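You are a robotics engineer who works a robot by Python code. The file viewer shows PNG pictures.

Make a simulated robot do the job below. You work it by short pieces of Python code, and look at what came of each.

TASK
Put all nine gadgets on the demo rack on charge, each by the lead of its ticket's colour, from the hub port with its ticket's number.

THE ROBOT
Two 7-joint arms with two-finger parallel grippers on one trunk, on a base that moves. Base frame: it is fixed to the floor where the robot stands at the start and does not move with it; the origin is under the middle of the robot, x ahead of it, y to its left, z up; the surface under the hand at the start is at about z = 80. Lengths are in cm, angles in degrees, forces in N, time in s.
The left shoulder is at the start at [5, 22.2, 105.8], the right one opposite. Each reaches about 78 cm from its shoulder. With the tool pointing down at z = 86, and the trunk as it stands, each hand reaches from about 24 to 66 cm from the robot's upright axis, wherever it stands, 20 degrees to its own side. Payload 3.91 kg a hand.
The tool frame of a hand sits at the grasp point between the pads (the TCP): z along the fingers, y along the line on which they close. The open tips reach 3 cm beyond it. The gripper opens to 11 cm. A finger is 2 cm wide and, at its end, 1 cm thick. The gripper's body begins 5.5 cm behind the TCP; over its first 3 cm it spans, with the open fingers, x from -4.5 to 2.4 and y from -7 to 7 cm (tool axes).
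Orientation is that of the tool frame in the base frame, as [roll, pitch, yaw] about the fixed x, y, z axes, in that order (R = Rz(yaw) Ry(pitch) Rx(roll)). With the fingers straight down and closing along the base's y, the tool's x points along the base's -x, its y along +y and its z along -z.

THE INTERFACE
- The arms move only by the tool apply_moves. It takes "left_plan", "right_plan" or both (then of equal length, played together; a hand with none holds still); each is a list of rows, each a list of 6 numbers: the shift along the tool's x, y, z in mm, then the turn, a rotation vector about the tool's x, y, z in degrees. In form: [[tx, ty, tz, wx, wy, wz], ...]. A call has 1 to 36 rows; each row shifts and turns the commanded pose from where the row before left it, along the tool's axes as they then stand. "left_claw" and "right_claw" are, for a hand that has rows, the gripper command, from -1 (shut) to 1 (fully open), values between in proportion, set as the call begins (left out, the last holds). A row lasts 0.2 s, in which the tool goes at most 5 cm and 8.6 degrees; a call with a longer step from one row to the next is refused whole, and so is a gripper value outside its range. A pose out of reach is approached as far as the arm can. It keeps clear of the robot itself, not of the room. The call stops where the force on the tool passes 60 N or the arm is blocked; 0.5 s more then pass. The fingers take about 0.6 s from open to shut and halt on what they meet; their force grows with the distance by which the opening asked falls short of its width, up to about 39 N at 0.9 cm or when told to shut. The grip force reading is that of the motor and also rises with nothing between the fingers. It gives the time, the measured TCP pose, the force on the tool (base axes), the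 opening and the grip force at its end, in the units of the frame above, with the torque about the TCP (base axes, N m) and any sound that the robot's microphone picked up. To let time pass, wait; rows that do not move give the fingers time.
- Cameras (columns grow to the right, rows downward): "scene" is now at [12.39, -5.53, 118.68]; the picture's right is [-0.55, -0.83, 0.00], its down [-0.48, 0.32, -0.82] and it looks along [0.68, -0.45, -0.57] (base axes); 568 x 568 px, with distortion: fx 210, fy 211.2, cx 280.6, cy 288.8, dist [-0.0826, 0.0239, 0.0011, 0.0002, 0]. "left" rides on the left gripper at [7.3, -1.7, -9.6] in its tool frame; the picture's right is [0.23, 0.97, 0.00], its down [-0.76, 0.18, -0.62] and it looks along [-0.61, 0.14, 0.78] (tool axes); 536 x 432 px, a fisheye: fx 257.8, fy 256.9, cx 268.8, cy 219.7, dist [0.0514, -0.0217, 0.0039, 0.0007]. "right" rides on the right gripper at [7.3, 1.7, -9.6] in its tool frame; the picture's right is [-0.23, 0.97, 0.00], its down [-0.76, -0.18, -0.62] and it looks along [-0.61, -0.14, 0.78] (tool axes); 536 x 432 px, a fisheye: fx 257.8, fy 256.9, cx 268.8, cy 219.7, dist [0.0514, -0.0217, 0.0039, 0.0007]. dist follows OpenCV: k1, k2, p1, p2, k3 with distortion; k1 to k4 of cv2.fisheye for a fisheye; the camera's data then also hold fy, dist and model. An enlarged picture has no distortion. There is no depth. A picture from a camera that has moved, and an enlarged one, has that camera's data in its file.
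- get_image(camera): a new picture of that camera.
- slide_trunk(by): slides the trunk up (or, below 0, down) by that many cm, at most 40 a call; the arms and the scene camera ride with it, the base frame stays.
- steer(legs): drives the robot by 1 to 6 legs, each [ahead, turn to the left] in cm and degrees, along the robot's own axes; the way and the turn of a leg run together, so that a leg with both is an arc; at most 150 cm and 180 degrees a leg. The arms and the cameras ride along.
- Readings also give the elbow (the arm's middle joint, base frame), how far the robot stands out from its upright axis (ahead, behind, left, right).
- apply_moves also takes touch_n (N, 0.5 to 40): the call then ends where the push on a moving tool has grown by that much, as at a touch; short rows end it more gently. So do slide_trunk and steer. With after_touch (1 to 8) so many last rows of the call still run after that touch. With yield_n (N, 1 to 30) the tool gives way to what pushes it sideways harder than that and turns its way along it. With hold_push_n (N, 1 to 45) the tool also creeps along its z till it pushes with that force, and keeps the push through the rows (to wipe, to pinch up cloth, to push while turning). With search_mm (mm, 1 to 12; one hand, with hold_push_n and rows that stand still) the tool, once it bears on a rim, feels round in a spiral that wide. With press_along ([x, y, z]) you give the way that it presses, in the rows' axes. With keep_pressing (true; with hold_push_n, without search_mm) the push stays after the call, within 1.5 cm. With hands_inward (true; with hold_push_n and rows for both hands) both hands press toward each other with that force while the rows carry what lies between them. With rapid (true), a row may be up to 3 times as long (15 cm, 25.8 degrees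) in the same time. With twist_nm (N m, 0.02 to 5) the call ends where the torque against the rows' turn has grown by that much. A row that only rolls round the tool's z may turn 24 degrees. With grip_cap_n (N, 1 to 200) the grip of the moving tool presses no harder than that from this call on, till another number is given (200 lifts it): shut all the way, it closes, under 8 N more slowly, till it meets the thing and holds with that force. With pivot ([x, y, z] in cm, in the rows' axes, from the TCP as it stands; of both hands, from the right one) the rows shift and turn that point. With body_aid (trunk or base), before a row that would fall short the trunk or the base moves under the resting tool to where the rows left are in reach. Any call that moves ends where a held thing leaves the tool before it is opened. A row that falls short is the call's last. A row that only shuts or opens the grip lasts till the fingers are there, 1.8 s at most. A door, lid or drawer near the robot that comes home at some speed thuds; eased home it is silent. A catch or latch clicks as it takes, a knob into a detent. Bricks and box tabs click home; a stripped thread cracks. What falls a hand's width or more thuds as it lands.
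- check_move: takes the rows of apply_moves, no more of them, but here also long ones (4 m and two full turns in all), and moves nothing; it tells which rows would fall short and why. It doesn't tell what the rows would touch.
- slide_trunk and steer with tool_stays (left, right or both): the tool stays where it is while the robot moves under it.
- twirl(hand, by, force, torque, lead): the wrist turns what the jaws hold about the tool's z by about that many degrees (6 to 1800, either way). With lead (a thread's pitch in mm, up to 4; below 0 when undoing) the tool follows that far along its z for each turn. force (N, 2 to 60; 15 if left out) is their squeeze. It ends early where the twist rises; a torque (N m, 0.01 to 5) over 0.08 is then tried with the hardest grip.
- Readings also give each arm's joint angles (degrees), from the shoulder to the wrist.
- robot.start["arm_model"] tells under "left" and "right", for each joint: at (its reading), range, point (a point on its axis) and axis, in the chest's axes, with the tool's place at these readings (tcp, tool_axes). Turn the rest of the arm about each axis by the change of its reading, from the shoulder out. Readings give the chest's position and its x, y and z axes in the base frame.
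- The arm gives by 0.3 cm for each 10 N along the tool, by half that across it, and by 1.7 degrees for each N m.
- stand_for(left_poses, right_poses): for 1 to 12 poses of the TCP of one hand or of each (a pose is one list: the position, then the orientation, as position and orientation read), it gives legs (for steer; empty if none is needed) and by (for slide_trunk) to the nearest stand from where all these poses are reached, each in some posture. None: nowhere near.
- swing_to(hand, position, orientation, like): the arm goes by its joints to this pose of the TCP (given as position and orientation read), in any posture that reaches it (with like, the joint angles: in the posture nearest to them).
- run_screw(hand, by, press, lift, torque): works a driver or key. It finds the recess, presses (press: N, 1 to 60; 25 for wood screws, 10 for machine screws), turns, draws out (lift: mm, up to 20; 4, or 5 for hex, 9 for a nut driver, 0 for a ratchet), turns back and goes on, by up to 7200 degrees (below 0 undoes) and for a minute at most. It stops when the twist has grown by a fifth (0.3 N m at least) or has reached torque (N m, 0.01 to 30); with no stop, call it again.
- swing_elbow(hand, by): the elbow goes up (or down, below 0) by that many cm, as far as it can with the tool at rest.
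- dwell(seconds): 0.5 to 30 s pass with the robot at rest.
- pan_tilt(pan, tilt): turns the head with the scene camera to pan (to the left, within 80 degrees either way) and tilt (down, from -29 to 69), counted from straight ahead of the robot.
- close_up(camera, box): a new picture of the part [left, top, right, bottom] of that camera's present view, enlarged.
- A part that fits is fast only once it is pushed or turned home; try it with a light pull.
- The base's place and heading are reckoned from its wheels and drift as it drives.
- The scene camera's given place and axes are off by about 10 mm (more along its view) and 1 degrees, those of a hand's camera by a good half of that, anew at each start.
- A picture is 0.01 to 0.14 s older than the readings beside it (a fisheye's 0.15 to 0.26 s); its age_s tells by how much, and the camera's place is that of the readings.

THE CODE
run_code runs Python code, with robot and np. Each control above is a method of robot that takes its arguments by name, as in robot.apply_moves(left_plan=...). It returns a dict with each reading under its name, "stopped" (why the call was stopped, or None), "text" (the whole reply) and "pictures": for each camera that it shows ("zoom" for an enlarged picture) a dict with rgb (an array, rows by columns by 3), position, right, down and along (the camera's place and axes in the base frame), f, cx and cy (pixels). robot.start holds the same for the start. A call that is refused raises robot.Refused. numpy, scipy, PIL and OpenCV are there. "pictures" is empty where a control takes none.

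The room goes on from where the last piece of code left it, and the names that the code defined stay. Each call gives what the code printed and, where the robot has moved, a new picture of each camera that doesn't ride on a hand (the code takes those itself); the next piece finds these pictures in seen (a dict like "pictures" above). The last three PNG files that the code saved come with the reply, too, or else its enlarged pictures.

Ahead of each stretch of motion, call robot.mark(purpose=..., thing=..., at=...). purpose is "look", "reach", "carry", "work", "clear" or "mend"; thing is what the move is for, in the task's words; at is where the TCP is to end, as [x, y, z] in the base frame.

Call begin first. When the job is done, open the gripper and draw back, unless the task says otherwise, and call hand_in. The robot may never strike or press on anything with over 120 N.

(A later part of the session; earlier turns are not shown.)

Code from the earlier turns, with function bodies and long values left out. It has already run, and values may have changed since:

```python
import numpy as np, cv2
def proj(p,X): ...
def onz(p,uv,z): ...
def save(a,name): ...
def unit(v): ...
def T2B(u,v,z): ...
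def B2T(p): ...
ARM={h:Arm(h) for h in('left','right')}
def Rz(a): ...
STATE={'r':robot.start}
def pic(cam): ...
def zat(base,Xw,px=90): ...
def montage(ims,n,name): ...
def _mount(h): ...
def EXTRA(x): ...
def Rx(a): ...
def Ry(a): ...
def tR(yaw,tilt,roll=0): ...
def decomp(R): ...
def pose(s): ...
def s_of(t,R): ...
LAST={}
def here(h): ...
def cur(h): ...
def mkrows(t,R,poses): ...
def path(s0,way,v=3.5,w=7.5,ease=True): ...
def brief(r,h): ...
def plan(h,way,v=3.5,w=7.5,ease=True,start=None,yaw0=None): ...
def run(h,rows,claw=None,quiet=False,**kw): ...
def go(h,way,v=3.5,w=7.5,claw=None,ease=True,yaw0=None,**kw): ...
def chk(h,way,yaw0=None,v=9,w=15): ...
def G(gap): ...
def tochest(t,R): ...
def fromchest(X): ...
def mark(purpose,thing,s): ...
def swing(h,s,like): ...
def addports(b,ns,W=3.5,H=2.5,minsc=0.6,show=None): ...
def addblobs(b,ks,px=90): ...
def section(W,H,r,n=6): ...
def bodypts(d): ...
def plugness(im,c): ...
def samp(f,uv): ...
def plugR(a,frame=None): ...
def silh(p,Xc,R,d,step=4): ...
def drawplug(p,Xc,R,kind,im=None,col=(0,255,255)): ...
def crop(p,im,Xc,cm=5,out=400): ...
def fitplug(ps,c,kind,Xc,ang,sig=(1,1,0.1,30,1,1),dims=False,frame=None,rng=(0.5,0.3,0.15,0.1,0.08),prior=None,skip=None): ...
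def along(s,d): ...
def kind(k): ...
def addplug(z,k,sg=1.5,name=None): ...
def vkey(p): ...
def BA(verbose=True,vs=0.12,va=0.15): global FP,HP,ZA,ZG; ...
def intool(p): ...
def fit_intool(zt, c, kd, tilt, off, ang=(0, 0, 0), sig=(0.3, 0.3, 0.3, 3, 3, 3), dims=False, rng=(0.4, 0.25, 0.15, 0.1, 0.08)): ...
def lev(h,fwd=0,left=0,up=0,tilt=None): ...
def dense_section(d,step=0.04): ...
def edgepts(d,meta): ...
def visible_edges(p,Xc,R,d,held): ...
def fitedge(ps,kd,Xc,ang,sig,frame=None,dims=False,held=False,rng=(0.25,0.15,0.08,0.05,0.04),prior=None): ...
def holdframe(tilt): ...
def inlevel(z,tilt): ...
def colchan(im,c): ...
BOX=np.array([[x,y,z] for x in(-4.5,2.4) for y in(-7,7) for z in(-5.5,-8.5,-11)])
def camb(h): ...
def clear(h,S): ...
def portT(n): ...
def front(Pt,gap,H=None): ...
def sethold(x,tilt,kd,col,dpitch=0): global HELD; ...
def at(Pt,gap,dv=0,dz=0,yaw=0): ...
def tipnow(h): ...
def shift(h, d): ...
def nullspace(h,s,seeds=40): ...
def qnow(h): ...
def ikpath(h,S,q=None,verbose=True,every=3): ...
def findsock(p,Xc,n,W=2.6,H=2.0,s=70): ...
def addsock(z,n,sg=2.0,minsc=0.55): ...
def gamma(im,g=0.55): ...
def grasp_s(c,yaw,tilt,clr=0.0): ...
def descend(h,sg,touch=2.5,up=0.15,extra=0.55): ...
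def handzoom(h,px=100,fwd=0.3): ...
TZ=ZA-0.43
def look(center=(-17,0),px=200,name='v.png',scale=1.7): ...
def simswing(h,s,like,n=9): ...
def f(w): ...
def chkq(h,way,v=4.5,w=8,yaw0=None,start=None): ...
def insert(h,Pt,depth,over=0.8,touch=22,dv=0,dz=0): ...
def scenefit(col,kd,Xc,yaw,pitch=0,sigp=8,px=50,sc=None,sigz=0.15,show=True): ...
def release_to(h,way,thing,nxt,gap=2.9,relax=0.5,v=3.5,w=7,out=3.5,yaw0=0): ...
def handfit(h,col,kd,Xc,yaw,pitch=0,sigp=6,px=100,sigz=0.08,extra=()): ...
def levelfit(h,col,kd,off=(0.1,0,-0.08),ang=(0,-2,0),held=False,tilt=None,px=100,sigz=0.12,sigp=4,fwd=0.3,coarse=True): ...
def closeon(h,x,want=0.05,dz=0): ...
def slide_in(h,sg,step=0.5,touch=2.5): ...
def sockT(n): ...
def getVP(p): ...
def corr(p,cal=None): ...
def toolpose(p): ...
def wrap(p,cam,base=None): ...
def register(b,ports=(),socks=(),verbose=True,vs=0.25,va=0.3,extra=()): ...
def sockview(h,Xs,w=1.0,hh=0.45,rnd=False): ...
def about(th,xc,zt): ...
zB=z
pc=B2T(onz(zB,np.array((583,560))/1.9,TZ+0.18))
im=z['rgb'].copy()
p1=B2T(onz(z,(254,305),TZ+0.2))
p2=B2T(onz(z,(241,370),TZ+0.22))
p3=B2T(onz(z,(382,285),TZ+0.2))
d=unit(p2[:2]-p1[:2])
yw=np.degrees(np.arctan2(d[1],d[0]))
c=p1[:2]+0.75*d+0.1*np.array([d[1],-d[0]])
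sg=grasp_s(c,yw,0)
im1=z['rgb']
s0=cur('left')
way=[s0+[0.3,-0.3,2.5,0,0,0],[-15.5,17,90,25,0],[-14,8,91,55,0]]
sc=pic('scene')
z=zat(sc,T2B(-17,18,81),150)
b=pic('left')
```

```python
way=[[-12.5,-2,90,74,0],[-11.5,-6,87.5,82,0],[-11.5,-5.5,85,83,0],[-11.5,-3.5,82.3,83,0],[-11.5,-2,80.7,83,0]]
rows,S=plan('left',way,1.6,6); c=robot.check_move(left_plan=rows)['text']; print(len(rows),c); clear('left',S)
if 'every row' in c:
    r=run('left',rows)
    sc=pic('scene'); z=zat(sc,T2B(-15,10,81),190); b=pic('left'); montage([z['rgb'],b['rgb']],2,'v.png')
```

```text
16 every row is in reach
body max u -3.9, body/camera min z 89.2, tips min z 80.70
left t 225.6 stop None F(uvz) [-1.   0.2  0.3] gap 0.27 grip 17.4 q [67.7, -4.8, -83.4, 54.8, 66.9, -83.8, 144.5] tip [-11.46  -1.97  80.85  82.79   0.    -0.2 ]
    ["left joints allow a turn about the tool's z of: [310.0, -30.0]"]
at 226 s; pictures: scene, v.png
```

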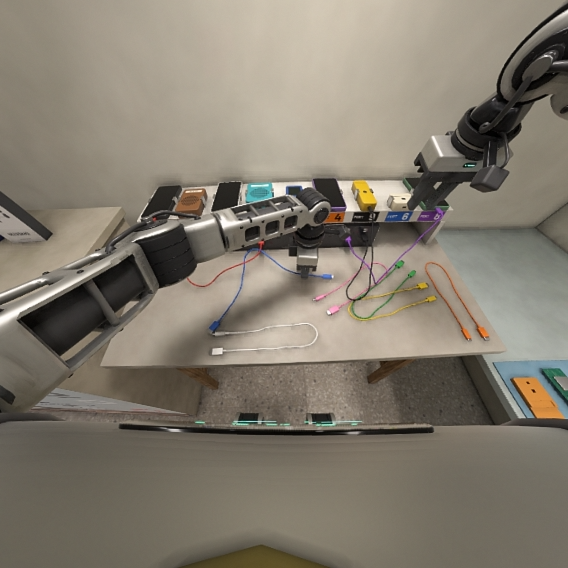

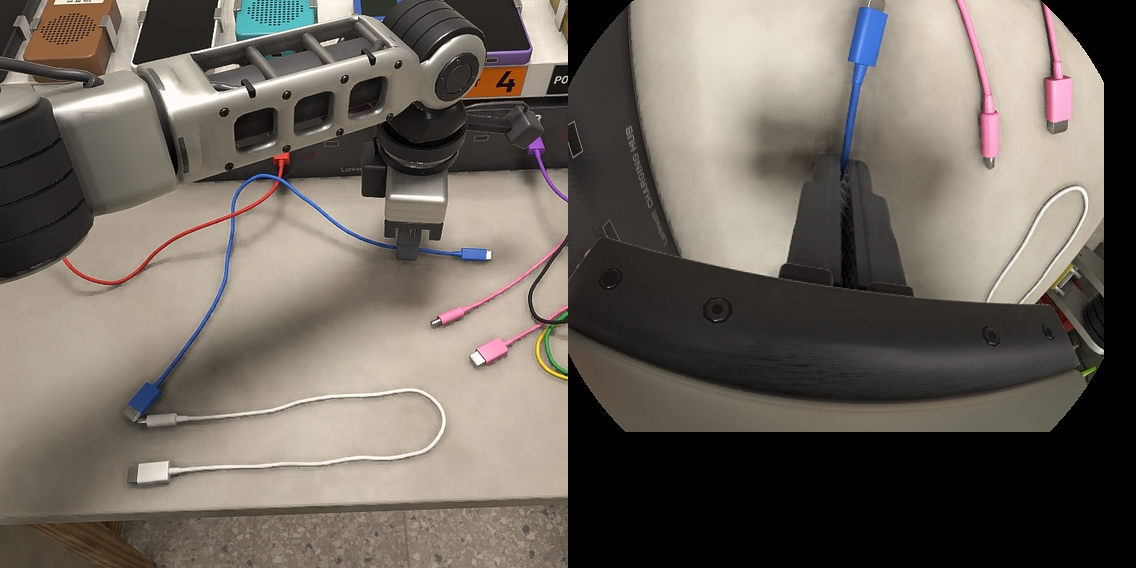

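```python
import inspect
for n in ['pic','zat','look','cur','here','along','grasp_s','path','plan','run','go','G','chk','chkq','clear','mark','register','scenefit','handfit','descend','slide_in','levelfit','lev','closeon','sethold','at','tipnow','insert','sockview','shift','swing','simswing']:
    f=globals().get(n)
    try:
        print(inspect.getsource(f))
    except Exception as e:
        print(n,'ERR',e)
look((-18,0),230,'v.png',1.7)
```

```text
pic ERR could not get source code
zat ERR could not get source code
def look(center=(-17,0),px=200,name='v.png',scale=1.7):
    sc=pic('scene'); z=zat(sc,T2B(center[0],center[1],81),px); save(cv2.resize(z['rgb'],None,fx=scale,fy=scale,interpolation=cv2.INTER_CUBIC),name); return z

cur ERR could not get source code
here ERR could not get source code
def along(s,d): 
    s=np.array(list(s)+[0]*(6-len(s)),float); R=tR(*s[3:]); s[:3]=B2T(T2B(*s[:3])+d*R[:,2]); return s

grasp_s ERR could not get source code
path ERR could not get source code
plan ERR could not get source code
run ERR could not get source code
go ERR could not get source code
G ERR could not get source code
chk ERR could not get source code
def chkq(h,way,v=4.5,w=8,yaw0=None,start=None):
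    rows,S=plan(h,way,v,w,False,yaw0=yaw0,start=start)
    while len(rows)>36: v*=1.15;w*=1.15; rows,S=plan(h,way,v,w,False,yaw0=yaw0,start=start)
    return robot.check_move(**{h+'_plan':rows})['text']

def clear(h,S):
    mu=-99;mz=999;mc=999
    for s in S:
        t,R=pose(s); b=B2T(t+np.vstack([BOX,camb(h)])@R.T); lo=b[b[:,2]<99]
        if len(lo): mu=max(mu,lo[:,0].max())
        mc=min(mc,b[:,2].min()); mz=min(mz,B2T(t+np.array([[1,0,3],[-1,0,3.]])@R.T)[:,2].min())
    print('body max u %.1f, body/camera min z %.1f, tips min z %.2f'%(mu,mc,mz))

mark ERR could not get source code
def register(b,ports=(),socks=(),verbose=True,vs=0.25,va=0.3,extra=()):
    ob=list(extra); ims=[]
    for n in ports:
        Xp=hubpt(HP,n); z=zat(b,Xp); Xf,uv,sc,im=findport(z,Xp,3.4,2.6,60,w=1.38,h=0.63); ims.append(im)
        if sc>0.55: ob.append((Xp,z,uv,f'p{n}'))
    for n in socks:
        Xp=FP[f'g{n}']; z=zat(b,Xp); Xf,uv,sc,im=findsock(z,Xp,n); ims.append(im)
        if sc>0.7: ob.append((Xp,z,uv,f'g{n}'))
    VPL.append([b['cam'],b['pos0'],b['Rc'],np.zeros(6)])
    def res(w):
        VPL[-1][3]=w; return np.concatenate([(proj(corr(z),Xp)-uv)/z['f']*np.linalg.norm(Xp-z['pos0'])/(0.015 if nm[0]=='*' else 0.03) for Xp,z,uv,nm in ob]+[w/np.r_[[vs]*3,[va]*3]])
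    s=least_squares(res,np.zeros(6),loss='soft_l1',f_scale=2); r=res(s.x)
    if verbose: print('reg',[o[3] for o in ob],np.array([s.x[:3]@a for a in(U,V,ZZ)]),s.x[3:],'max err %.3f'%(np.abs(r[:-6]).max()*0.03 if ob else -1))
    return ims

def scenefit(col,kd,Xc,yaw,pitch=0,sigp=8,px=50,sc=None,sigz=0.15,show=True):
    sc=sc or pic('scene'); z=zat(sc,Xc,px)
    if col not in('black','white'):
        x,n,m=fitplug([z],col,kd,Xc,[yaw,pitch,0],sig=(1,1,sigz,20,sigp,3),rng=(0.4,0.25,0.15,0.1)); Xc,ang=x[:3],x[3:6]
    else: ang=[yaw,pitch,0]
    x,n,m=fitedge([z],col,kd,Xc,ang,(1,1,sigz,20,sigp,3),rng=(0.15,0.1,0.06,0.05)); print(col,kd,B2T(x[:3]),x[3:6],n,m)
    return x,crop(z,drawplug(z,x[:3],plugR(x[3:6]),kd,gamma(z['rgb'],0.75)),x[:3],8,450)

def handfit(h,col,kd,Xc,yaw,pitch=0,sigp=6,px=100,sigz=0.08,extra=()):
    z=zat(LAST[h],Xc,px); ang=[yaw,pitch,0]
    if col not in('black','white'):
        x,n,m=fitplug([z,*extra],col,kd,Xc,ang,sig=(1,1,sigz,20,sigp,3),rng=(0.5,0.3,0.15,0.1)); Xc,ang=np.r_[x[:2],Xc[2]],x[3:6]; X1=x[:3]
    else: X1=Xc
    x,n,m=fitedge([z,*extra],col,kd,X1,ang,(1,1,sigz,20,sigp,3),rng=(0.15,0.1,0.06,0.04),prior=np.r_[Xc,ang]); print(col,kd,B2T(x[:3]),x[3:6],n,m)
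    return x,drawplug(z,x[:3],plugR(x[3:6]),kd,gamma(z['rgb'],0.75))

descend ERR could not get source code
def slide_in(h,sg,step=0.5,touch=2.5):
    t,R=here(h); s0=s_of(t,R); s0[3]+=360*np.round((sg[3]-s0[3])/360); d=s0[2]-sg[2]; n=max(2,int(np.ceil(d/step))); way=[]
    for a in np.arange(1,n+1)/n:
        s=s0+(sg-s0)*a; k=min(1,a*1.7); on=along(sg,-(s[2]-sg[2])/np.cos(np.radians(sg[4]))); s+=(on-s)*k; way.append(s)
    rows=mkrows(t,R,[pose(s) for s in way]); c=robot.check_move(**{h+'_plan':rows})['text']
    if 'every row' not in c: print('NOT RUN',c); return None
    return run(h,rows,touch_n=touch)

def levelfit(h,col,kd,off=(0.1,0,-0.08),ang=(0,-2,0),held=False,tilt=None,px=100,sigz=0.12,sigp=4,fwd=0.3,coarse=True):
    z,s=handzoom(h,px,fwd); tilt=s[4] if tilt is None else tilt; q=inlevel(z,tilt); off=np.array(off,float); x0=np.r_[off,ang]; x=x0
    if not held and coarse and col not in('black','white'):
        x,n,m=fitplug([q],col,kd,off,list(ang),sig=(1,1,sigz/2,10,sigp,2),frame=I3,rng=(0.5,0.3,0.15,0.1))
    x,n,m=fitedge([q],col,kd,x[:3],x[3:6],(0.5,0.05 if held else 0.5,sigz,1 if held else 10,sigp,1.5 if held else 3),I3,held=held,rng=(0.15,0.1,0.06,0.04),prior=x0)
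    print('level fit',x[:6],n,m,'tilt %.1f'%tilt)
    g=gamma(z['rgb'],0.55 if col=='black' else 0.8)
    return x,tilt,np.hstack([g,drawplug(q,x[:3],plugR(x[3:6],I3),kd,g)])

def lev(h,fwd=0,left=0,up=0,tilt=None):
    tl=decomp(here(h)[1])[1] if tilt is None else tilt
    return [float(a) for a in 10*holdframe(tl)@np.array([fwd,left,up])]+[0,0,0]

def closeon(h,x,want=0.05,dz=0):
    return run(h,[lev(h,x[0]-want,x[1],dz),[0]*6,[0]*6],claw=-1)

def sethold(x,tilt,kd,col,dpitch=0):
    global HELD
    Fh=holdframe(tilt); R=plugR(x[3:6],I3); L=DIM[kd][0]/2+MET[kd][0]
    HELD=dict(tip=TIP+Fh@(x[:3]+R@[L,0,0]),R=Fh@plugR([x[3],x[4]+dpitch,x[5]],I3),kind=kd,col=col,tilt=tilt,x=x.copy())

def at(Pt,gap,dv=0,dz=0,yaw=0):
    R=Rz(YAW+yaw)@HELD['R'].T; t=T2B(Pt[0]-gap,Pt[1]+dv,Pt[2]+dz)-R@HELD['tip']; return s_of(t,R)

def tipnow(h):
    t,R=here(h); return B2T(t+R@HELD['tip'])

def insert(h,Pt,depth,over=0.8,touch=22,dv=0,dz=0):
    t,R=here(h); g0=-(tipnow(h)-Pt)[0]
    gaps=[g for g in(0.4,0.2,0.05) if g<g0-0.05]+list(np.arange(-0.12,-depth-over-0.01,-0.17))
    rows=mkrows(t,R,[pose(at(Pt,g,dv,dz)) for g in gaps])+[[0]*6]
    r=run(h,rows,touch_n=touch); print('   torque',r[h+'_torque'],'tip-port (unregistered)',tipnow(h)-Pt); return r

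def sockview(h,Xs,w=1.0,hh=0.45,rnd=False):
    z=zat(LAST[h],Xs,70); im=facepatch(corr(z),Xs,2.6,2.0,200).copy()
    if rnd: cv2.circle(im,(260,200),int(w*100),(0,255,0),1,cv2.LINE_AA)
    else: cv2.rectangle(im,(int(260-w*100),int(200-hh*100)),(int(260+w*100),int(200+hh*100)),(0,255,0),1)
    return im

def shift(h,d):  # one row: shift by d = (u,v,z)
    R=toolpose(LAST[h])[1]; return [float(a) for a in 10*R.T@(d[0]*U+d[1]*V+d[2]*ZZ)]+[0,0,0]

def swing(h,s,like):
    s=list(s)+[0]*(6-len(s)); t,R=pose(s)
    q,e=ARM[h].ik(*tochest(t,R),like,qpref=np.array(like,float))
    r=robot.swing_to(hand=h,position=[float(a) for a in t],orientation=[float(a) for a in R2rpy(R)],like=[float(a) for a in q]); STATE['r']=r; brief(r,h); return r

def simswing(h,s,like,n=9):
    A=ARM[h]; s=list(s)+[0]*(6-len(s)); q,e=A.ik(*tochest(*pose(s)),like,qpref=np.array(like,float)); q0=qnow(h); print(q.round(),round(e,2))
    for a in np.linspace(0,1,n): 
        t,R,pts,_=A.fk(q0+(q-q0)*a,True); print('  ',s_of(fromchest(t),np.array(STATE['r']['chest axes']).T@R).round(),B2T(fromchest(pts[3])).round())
at 226 s; pictures: v.png
```

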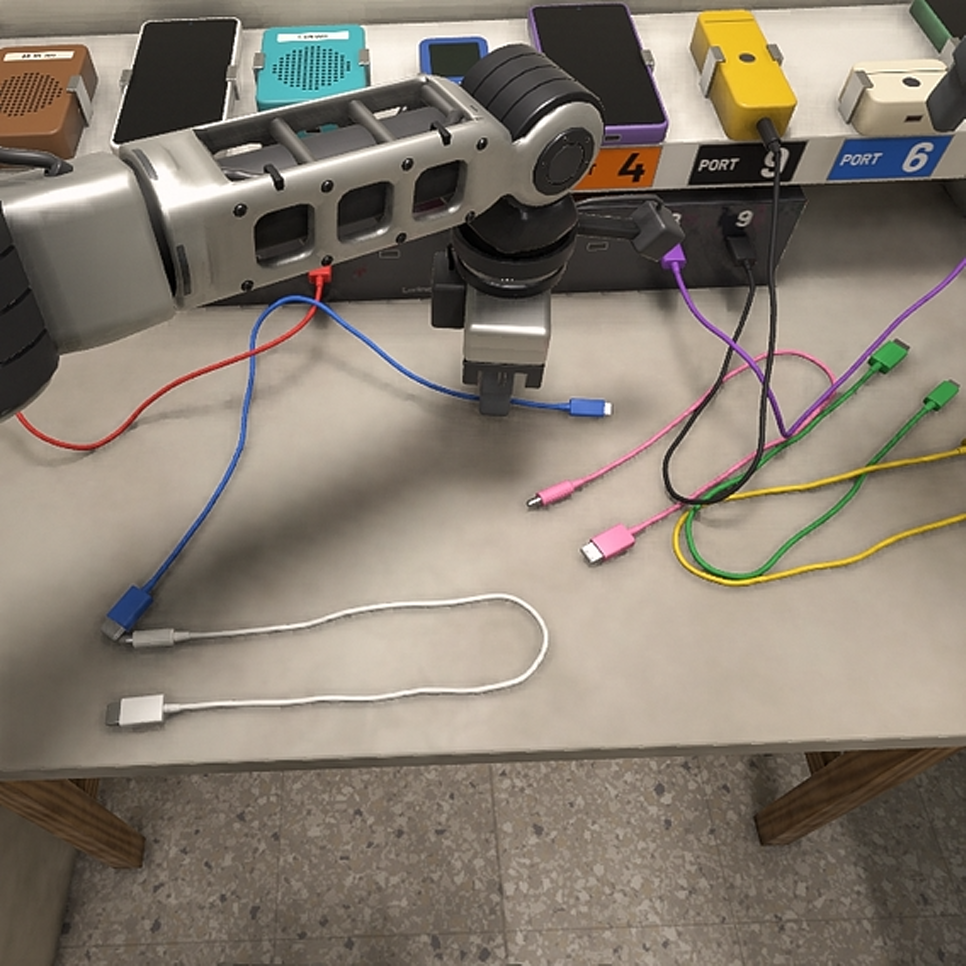

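```python
print(cur('left'),qnow('left').round())
print(ARM['left'].__dict__.keys())
for j in robot.start['arm_model']['left']['joints'] if 'joints' in robot.start['arm_model']['left'] else []: print(j['range'])
for s in [(-24,30,98,70,15),(-22,28,98,80,15),(-26,32,100,60,20),(-10,4,81,90,30),(-3,-5.2,85,0,30),(-3,20.8,85,0,30),(-32.5,20,81,92,30)]:
    print(s); nullspace('left',np.array(list(s)+[0],float))
```

```text
[-11.43  -1.86  80.74  82.77  -0.04  -0.07] [ 68.  -5. -83.  55.  67. -84. 144.]
dict_keys(['h', 'q0', 'pt', 'ax', 'tcp', 'R0', 'lo', 'hi'])
(-24, 30, 98, 70, 15)
   [  88.   59.  -85.  131.   83. -105.  142.] elbow [-36.  52. 117.] m 10
   [  73.   57.  -67.  131.   79. -114.  141.] elbow [-36.  51. 113.] m 1
   [-33. 146.  26. 131. 104. -59. 140.] elbow [-38.  43. 138.] m 1
   [ 92.  59. -89. 131. -96. 103. -37.] elbow [-36.  52. 118.] m 12
   [  73.   57.  -67.  131. -101.  114.  -39.] elbow [-36.  51. 113.] m 1
(-22, 28, 98, 80, 15)
   [  97.   52.  -95.  123.   87. -101.  153.] elbow [-33.  49. 120.] m 14
   [  78.   51.  -73.  123.   80. -114.  151.] elbow [-33.  49. 114.] m 1
   [-42. 146.  35. 123. 106. -66. 148.] elbow [-35.  43. 136.] m 1
   [ 118.   48. -119.  123.  -86.   87.  -28.] elbow [-34.  48. 127.] m 21
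   [ 103.   52. -101.  123.  -91.   98.  -27.] elbow [-33.  49. 122.] m 17
   [ 84.  52. -80. 123. -97. 110. -28.] elbow [-33.  49. 116.] m 5
(-26, 32, 100, 60, 20)
   [  81.   63.  -72.  139.   80. -114.  134.] elbow [-38.  53. 116.] m 1
   [-24. 146.  21. 139. 100. -58. 134.] elbow [-41.  43. 140.] m 1
   [ 147.   48. -146.  139.  -86.   74.  -44.] elbow [-40.  49. 134.] m 1
   [ 106.   64. -100.  139.  -96.  102.  -44.] elbow [-38.  53. 122.] m 5
   [ 92.  64. -85. 139. -98. 108. -45.] elbow [-38.  53. 119.] m 5
(-10, 4, 81, 90, 30)
(-3, -5.2, 85, 0, 30)
   [  99.  -22. -143.   56.   98.  -43.   86.] elbow [-27.  15. 120.] m 1
   [  85.  -11. -115.   56.   67.  -60.   84.] elbow [-25.  19. 115.] m 12
   [ 70.  -8. -87.  56.  41. -74.  73.] elbow [-27.  20. 108.] m 15
   [ 62. -10. -73.  56.  27. -78.  66.] elbow [-28.  20. 105.] m 13
   [ 54. -13. -59.  56.  13. -81.  58.] elbow [-30.  18. 102.] m 10
   [ 44. -22. -37.  56.  -9. -82.  45.] elbow [-34.  15.  99.] m 1
   [  77.   -9.  -99.   56. -128.   69. -102.] elbow [-26.  20. 111.] m 14
   [  66.   -9.  -81.   56. -144.   76. -109.] elbow [-27.  20. 106.] m 14
   [  56.  -12.  -62.   56. -163.   81. -120.] elbow [-30.  19. 102.] m 1
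(-3, 20.8, 85, 0, 30)
   [  94.   33. -123.   95.   56.  -50.   83.] elbow [-27.  42. 119.] m 24
   [  78.   38. -100.   95.   49.  -62.   72.] elbow [-29.  44. 112.] m 47
   [ 59.  37. -73.  95.  40. -73.  60.] elbow [-32.  44. 105.] m 42
   [ 48.  33. -58.  95.  33. -79.  52.] elbow [-33.  42. 101.] m 36
   [ 39.  27. -43.  95.  25. -84.  42.] elbow [-35.  39.  97.] m 31
   [ 27.   8. -18.  95.   5. -90.  20.] elbow [-38.  31.  92.] m 25
   [ 24. -10.  -1.  95. -11. -89.   2.] elbow [-40.  22.  92.] m 13
   [ 107.   23. -143.   95. -118.   37.  -86.] elbow [-26.  38. 124.] m 4
   [  76.   39.  -97.   95. -132.   63. -109.] elbow [-29.  44. 112.] m 32
   [  49.   34.  -59.   95. -147.   78. -128.] elbow [-33.  42. 102.] m 17
   [  36.   24.  -38.   95. -158.   85. -141.] elbow [-36.  38.  96.] m 6
   [ 25. -21.  10.  95. 159.  86. 171.] elbow [-41.  17.  93.] m 1
(-32.5, 20, 81, 92, 30)
   [  74.   21. -113.  118.   72. -102. -162.] elbow [-26.  36. 109.] m 10
   [  82.   17. -121.  118. -103.   94.   20.] elbow [-25.  34. 113.] m 21
   [  65.   24. -104.  118. -114.  110.   14.] elbow [-28.  37. 106.] m 5
at 226 s; pictures: none, as the robot has not moved
```

```python
def simswing2(h,q0,s,like,n=11):
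    A=ARM[h]; s=list(s)+[0]*(6-len(s)); q,e=A.ik(*tochest(*pose(s)),like,qpref=np.array(like,float)); print(q.round(),round(e,2))
    for a in np.linspace(0,1,n):
        t,R,pts,_=A.fk(q0+(q-q0)*a,True); Rb=np.array(STATE['r']['chest axes']).T@R; tb=fromchest(t)
        b=B2T(tb+np.vstack([BOX,camb(h)])@Rb.T)
        print('  tip',B2T(tb+Rb@[0,0,3]).round(),'body maxu %.0f minz %.0f'%(b[:,0].max(),b[:,2].min()),'wrist',B2T(fromchest(pts[5])).round(),'elbow',B2T(fromchest(pts[3])).round())
s0=cur('left')
way=[(s0[0],s0[1],85,83,0),(-15,6,91,80,3),(-22,24,94,75,8)]
rows,S=plan('left',way,4,7); print(len(rows)); print(chkq('left',way)); Q=ikpath('left',S)
```

```text
11
every row is in reach
  [-11.  -2.  83.  83.  -0.] [ 69.  -4. -82.  57.  67. -86. 145.] e0.0 elb [-26.  23. 107.] wr [-11.  -2. 105.]
  [-14.   3.  90.  81.   2.] [ 78.   9. -84.  79.  76. -93. 153.] e0.0 elb [-25.  29. 112.] wr [-14.   2. 112.]
  [-18.  13.  93.  78.   5.] [ 88.  27. -93. 103.  85. -91. 156.] e0.0 elb [-26.  39. 117.] wr [-18.  11. 115.]
  [-21.  22.  94.  75.   8.] [ 94.  46. -99. 120.  86. -90. 152.] e0.0 elb [-31.  47. 119.] wr [-22.  19. 116.]
  [-22.  24.  94.  75.   8.] [ 94.  49. -99. 122.  85. -90. 150.] e0.0 elb [-32.  48. 119.] wr [-23.  21. 116.]
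at 226 s; pictures: scene
```

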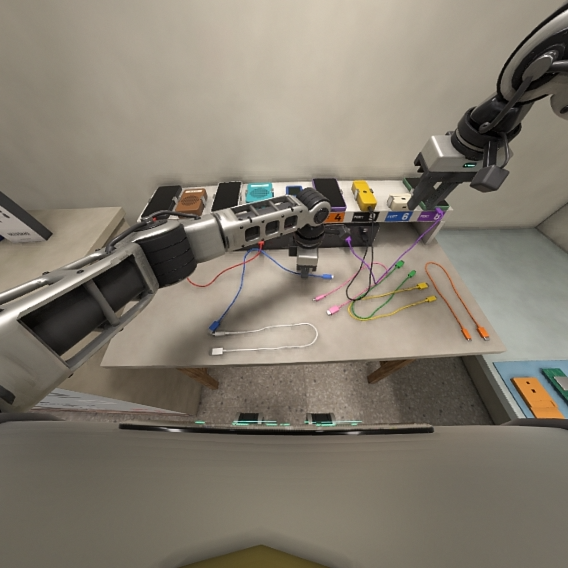

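```python
simswing2('left',np.array([94,49,-99,122,85,-90,150.]),(-26,26,94,85,20),(100,40,-110,122,-95,90,-10))
print()
simswing2('left',np.array([88,27,-93,103,85,-91,156.]),(-26,26,94,85,20),(100,40,-110,122,-95,90,-10))
xb,im=scenefit('blue','C',T2B(-12,-8.5,TZ+0.34),-95); save(im,'a.png')
```

```text
[ 103.   43. -111.  129.  -93.   95.   -9.] 0.0
  tip [-22.  24.  94.] body maxu -14 minz 102 wrist [-23.  21. 116.] elbow [-32.  48. 119.]
  tip [-14.  18.  96.] body maxu -10 minz 100 wrist [-23.  21. 116.] elbow [-32.  48. 119.]
  tip [-10.  12. 100.] body maxu -10 minz 101 wrist [-23.  20. 115.] elbow [-32.  48. 120.]
  tip [-10.   6. 106.] body maxu -9 minz 104 wrist [-24.  20. 115.] elbow [-31.  48. 120.]
  tip [-15.   1. 110.] body maxu -11 minz 102 wrist [-24.  20. 115.] elbow [-31.  47. 120.]
  tip [-22.  -2. 111.] body maxu -16 minz 102 wrist [-25.  20. 115.] elbow [-31.  47. 121.]
  tip [-29.  -1. 108.] body maxu -17 minz 103 wrist [-25.  19. 115.] elbow [-31.  47. 121.]
  tip [-34.   3. 103.] body maxu -17 minz 101 wrist [-25.  19. 115.] elbow [-31.  47. 121.]
  tip [-35.  10.  97.] body maxu -18 minz 100 wrist [-26.  19. 115.] elbow [-31.  47. 122.]
  tip [-32.  18.  93.] body maxu -20 minz 100 wrist [-26.  19. 115.] elbow [-31.  46. 122.]
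  tip [-26.  26.  94.] body maxu -19 minz 101 wrist [-27.  19. 115.] elbow [-31.  46. 122.]

[ 103.   43. -111.  129.  -93.   95.   -9.] 0.0
  tip [-18.  13.  93.] body maxu -10 minz 101 wrist [-18.  11. 115.] elbow [-26.  39. 117.]
  tip [-11.   8.  95.] body maxu -6 minz 100 wrist [-19.  12. 115.] elbow [-26.  39. 117.]
  tip [ -7.   3. 100.] body maxu -7 minz 100 wrist [-20.  12. 115.] elbow [-27.  40. 118.]
  tip [ -7.  -2. 106.] body maxu -6 minz 104 wrist [-20.  13. 115.] elbow [-27.  41. 119.]
  tip [-12.  -6. 110.] body maxu -8 minz 102 wrist [-21.  14. 115.] elbow [-27.  42. 119.]
  tip [-20.  -7. 111.] body maxu -13 minz 102 wrist [-22.  15. 115.] elbow [-28.  42. 120.]
  tip [-28.  -5. 108.] body maxu -15 minz 102 wrist [-23.  15. 115.] elbow [-28.  43. 120.]
  tip [-33.   0. 102.] body maxu -15 minz 101 wrist [-24.  16. 115.] elbow [-29.  44. 121.]
  tip [-34.   8.  97.] body maxu -17 minz 100 wrist [-25.  17. 115.] elbow [-29.  45. 121.]
  tip [-31.  17.  93.] body maxu -20 minz 100 wrist [-26.  18. 115.] elbow [-30.  45. 122.]
  tip [-26.  26.  94.] body maxu -19 minz 101 wrist [-27.  19. 115.] elbow [-31.  46. 122.]
blue C [-11.76  -8.47  80.49] [-98.7    3.29   5.82] 131 0.31
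at 226 s; pictures: a.png
```

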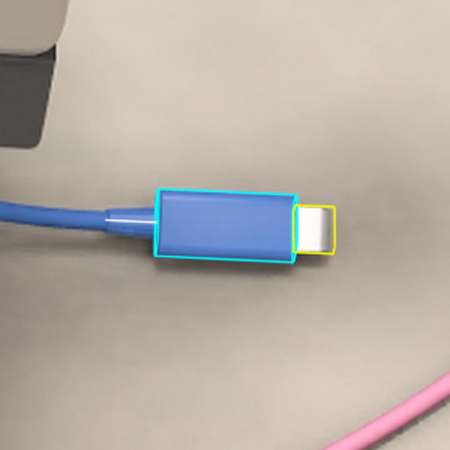

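```python
s0=cur('left')
way=[(s0[0],s0[1],85,83,0),(-15,6,91,80,3),(-24,31,95,72,8)]
t,R=here('left'); S=path(s_of(t,R),way,4,7); clear('left',S)
rows=[[0]*6]+mkrows(t,R,[pose(s) for s in S]); print(len(rows),robot.check_move(left_plan=rows)['text'])
mark('clear','blue lead',way[-1])
r=run('left',rows,claw=G(3.0),grip_cap_n=200)
sc=pic('scene'); xb,im=scenefit('blue','C',xb[:3],-98,sc=sc); save(im,'a.png'); look((-16,0),200,'v.png',1.7)
```

```text
body max u -3.9, body/camera min z 91.2, tips min z 82.70
13 every row is in reach
left t 229.1 stop None F(uvz) [0.4 0.4 0.8] gap 2.97 grip 0.0 q [75.7, 64.9, -76.1, 129.3, 80.3, -100.2, 137.3] tip [-24.11  30.83  95.26  72.25   7.8   -0.3 ]
    ["left joints allow a turn about the tool's z of: [310.0, -30.0]"]
blue C [-12.19  -8.37  80.6 ] [-98.04   7.85   7.71] 138 0.63
at 229 s; pictures: scene, a.png, v.png
```

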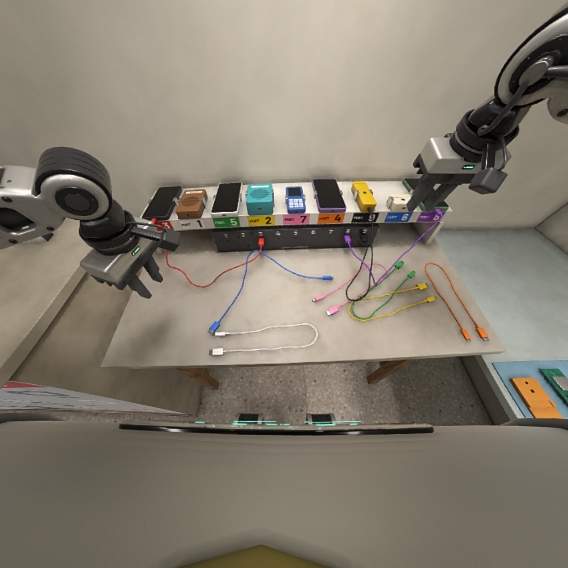

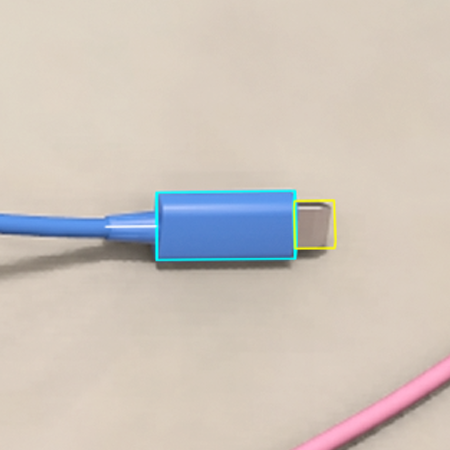

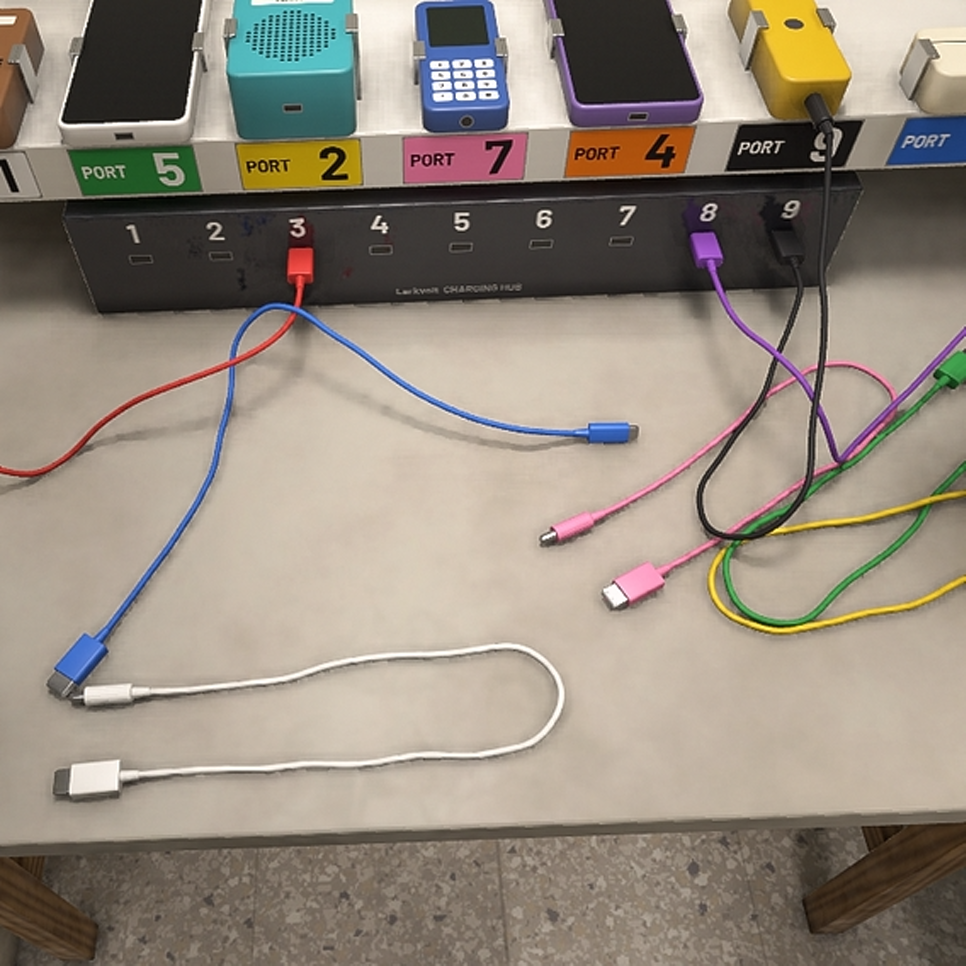

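```python
c=B2T(xb[:3]); sg=grasp_s(c,-98,6); print(sg)
way=[(-13,-15,96,-55,10),along(sg,-7),along(sg,-3)]
rows,S=plan('right',way,4,8); clear('right',S); print(len(rows)); txt=chkq('right',way); print(txt)
if 'every row' in txt:
    mark('reach','blue lead, gadget plug',sg)
    r=go('right',way,4,8,claw=G(2.8))
    here('right'); b=LAST['right']
    ims=register(b,ports=(5,6,7))
    x,im=handfit('right','blue','C',xb[:3],-98,7); save(im,'a.png'); save(b['rgb'],'b.png')
```

```text
[-12.19  -8.37  80.17 -98.     6.     0.  ]
body max u -4.6, body/camera min z 91.4, tips min z 83.05
15
every row is in reach
right t 232.7 stop None F(uvz) [ 0.6  0.8 -0.3] gap 2.78 grip 0.1 q [69.4, 24.7, -83.8, 82.8, -111.0, 90.6, -26.3] tip [-12.26  -7.86  83.51 -97.9    6.     0.1 ]
    ["right joints allow a turn about the tool's z of: [220.0, -140.0]"]
reg ['p5', 'p6', 'p7'] [ 0.03  0.16 -0.03] [-0.01  0.    0.28] max err 0.014
blue C [-12.09  -8.36  80.58] [-76.61   3.01  -0.1 ] 66 0.73
at 233 s; pictures: scene, a.png, b.png
```

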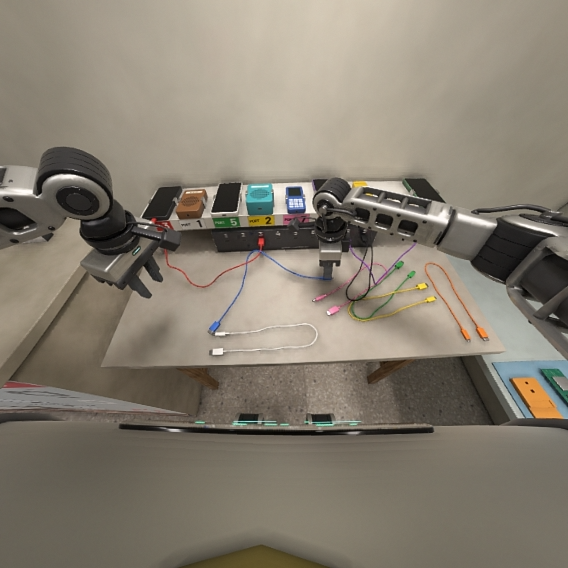

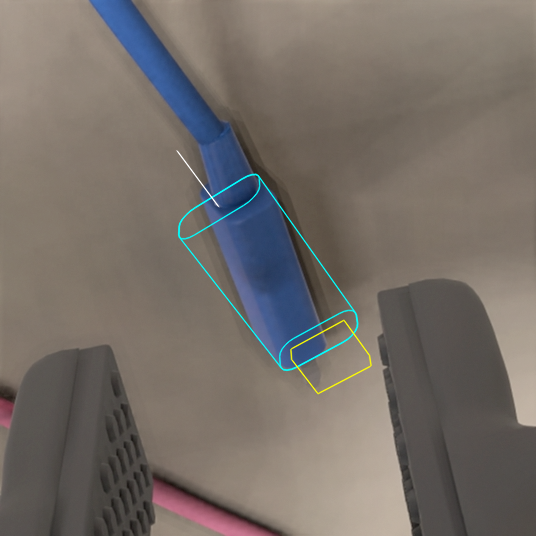

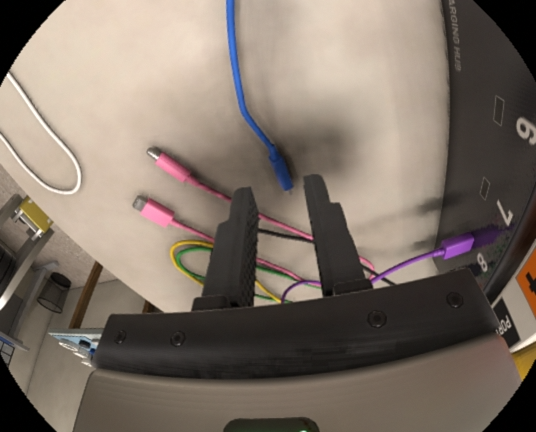

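```python
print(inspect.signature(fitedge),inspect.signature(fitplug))
zh=zat(LAST['right'],xb[:3],70); zs=zat(sc,xb[:3],22)
print(zs['pos0'],B2T(zs['pos0']))
ims=[gamma(zh['rgb'],0.6),cv2.resize(gamma(zs['rgb'],0.8),(536,536))]
out=[]
for roll in(0,45,90,135):
  for yw in (-98,-85):
    x,n,m=fitedge([zh,zs],'blue','C',T2B(-12.1,-8.4,80.65),[yw,3,roll],(1,1,0.3,20,10,30),rng=(0.2,0.15,0.1,0.06,0.04)); print(roll,B2T(x[:3]),x[3:6],n,m); out.append(x)
montage(ims,2,'a.png')
```

```text
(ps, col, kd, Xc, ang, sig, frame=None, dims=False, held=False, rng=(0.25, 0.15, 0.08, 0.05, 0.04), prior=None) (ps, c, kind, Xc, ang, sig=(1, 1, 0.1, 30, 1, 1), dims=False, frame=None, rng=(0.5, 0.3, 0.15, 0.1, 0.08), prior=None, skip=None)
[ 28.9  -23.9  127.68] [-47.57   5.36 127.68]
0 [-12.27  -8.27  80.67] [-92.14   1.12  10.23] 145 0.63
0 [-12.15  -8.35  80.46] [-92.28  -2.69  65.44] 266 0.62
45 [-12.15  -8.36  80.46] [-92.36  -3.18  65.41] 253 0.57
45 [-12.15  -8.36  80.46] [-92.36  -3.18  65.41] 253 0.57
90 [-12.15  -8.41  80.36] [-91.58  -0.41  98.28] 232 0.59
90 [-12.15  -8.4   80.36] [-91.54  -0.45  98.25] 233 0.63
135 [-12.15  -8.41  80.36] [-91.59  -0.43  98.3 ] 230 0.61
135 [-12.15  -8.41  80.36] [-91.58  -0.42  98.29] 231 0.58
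at 233 s; pictures: a.png
```

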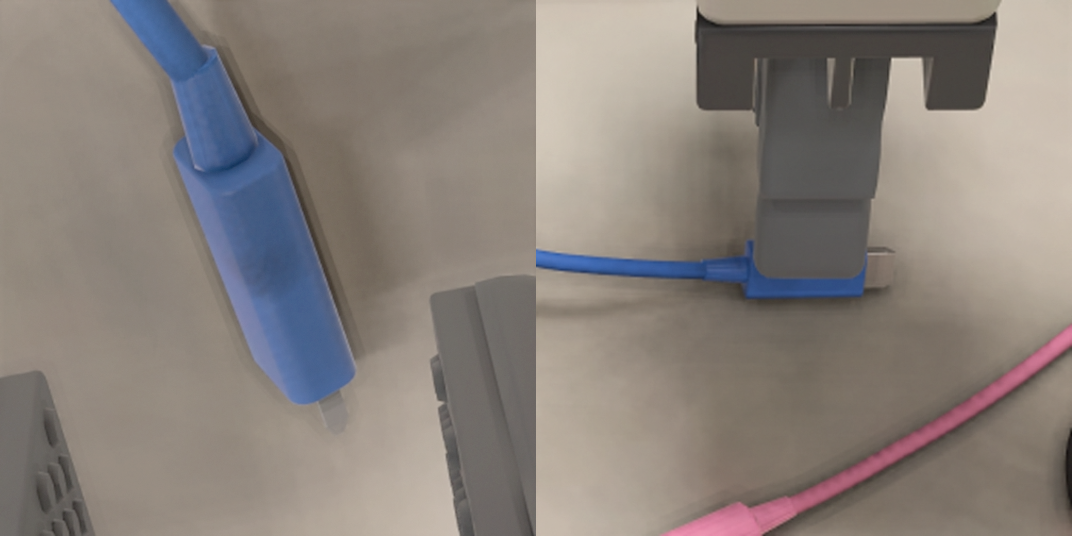

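```python
s0=cur('right'); mark('mend','blue lead, gadget plug',(-13.8,-8.3,80.85,-94,6))
way=[(-12.75,-8.25,81.6,-95,6),(-12.9,-8.3,80.85,-94,6),(-13.3,-8.3,80.85,-94,6),(-13.75,-8.3,80.88,-94,6)]
t,R=here('right'); 
way=[(-12.45,-8.0,82.7,-97,6)]+way
rows=mkrows(t,R,[pose(np.r_[s,0]) for s in way])+[[0]*6]
r=run('right',rows,touch_n=4)
here('right'); zh=zat(LAST['right'],T2B(-13,-8.4,80.4),90); sc=pic('scene'); zs=zat(sc,T2B(-13,-8.4,80.4),25)
montage([gamma(zh['rgb'],0.6),cv2.resize(gamma(zs['rgb'],0.8),(536,536))],2,'a.png')
```

```text
right t 234.5 stop None F(uvz) [ 0.2 -0.1 -1. ] gap 2.78 grip 0.1 q [66.9, 26.1, -85.7, 84.9, -113.0, 87.7, -28.3] tip [-13.75  -8.25  80.94 -94.42   6.1   -0.1 ]
    ["right joints allow a turn about the tool's z of: [230.0, -140.0]"]
at 235 s; pictures: scene, a.png
```

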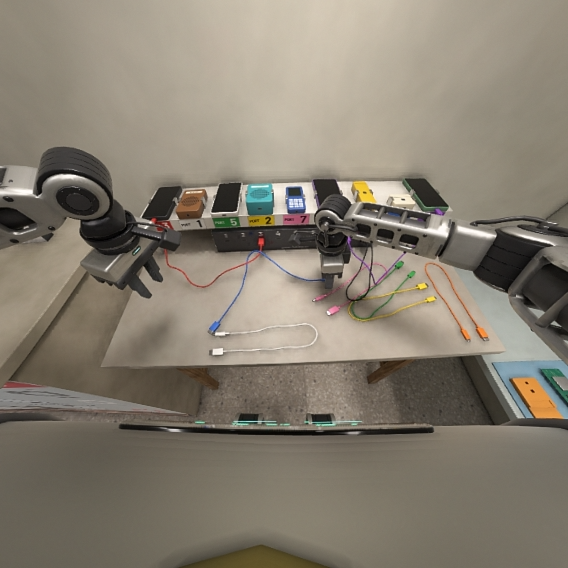

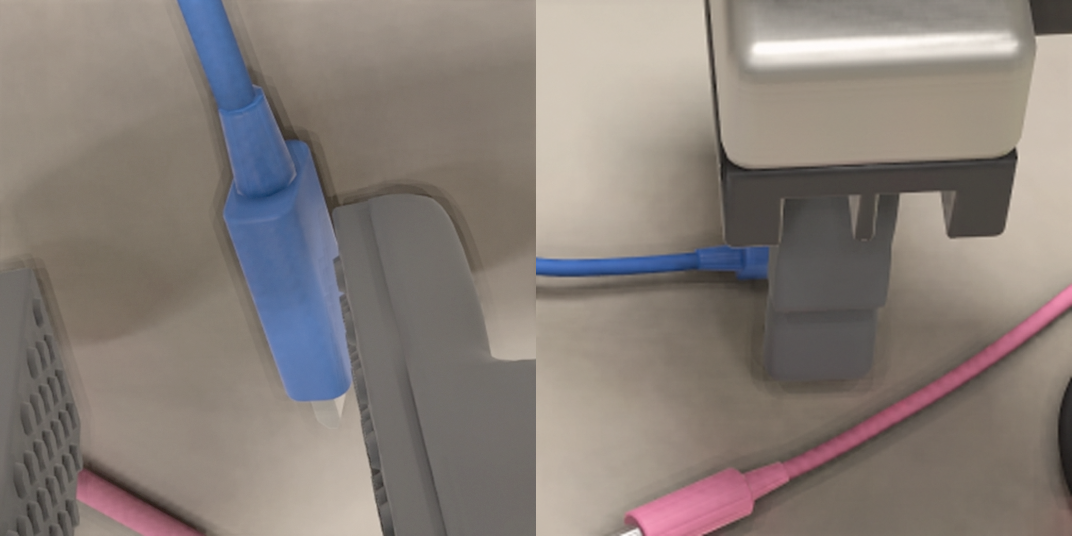

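```python
ims=register(LAST['right'],ports=(5,6,7))
zh=zat(LAST['right'],T2B(-13,-8.4,80.4),90); ims=[]
for roll in(40,65,115,140):
    x,n,m=fitedge([zh],'blue','C',T2B(-12.75,-8.4,80.65),[-94,0,roll],(1,1,0.1,20,4,30),rng=(0.2,0.15,0.1,0.06,0.04)); print(roll,B2T(x[:3]),x[3:6],n,m); ims.append(drawplug(zh,x[:3],plugR(x[3:6]),'C',gamma(zh['rgb'],0.6)))
montage(ims,2,'a.png')
```

```text
reg ['p7'] [ 0.06  0.07 -0.01] [ 0.01 -0.01  0.04] max err 0.001
40 [-12.61  -8.17  80.67] [-95.14  -2.04  78.2 ] 91 1.07
65 [-12.61  -8.17  80.67] [-95.13  -2.04  78.24] 91 1.1
115 [-12.58  -8.25  80.59] [-88.99  -2.76 108.71] 120 0.22
140 [-12.69  -8.43  80.68] [-94.42   9.44 112.69] 84 1.35
at 235 s; pictures: a.png
```

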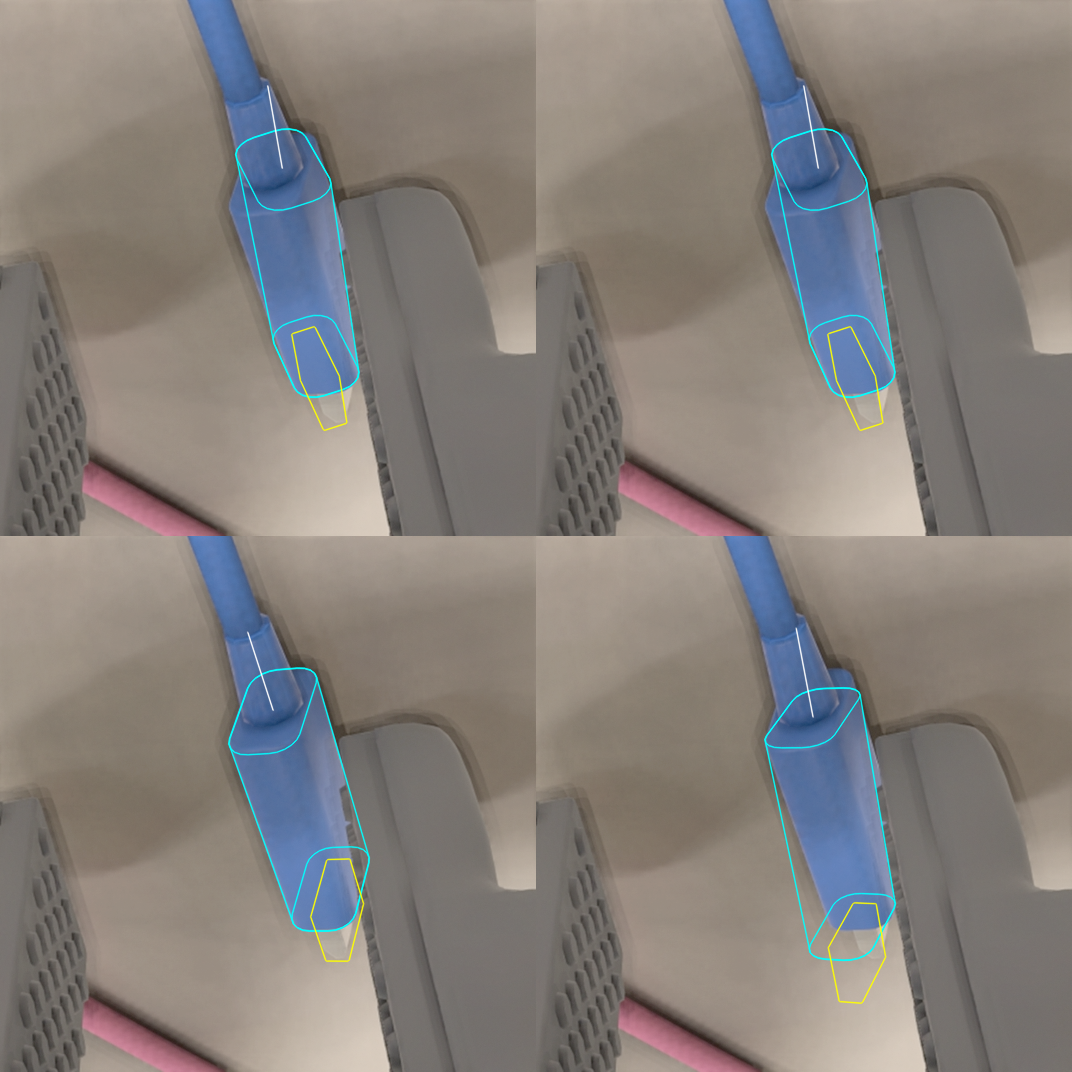

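```python
mark('mend','blue lead, gadget plug',(-14.45,-8.25,80.9,-94,6))
r=run('right',[shift('right',[-0.35,0,-0.03])]*2+[[0]*6],touch_n=4)
here('right'); zh=zat(LAST['right'],T2B(-13.5,-8.4,80.4),90); 
save(gamma(zh['rgb'],0.6),'a.png')
```

```text
right t 235.7 stop None F(uvz) [-0.2 -0.2  0.2] gap 2.79 grip 0.5 q [66.5, 26.8, -85.9, 86.6, -113.2, 87.8, -27.2] tip [-14.44  -8.32  80.85 -94.43   6.1   -0.2 ]
    ["right joints allow a turn about the tool's z of: [230.0, -150.0]"]
at 236 s; pictures: scene, a.png
```

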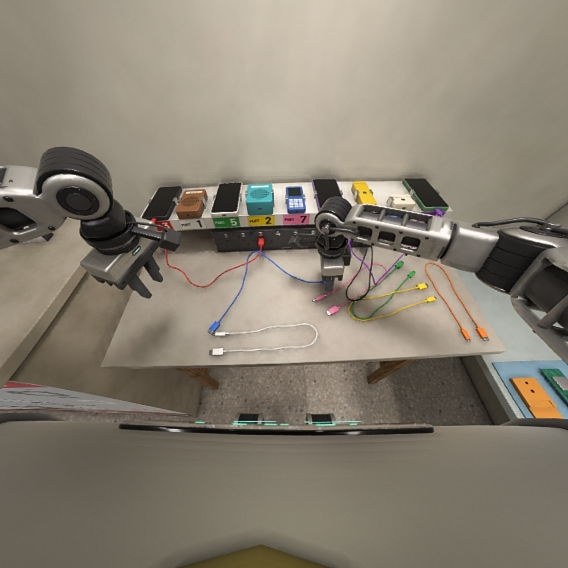

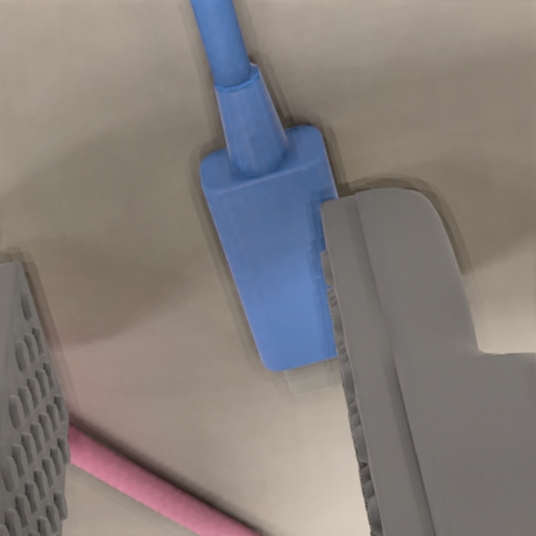

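```python
ims=register(LAST['right'],ports=(5,6,7))
zh=zat(LAST['right'],T2B(-13.3,-8.3,80.4),90); ims=[]
for u0,yw in((-13.3,-92),(-13.4,-98)):
    x,n,m=fitedge([zh],'blue','C',T2B(u0,-8.3,80.41),[yw,0,0],(1,1,0.05,20,2,3),rng=(0.2,0.15,0.1,0.06,0.04)); print(B2T(x[:3]),x[3:6],n,m); ims.append(drawplug(zh,x[:3],plugR(x[3:6]),'C',gamma(zh['rgb'],0.6)))
montage(ims,2,'a.png'); print(cur('right'))
```

```text
reg ['p7'] [ 0.07  0.14 -0.09] [ 0.05 -0.01  0.06] max err 0.001
[-13.18  -8.13  80.36] [-89.55  -1.56  -1.66] 117 0.13
[-13.38  -8.08  80.39] [-100.17   -0.21   -4.28] 88 1.42
[-14.29  -8.24  80.73 -94.32   6.04  -0.16]
at 236 s; pictures: a.png
```

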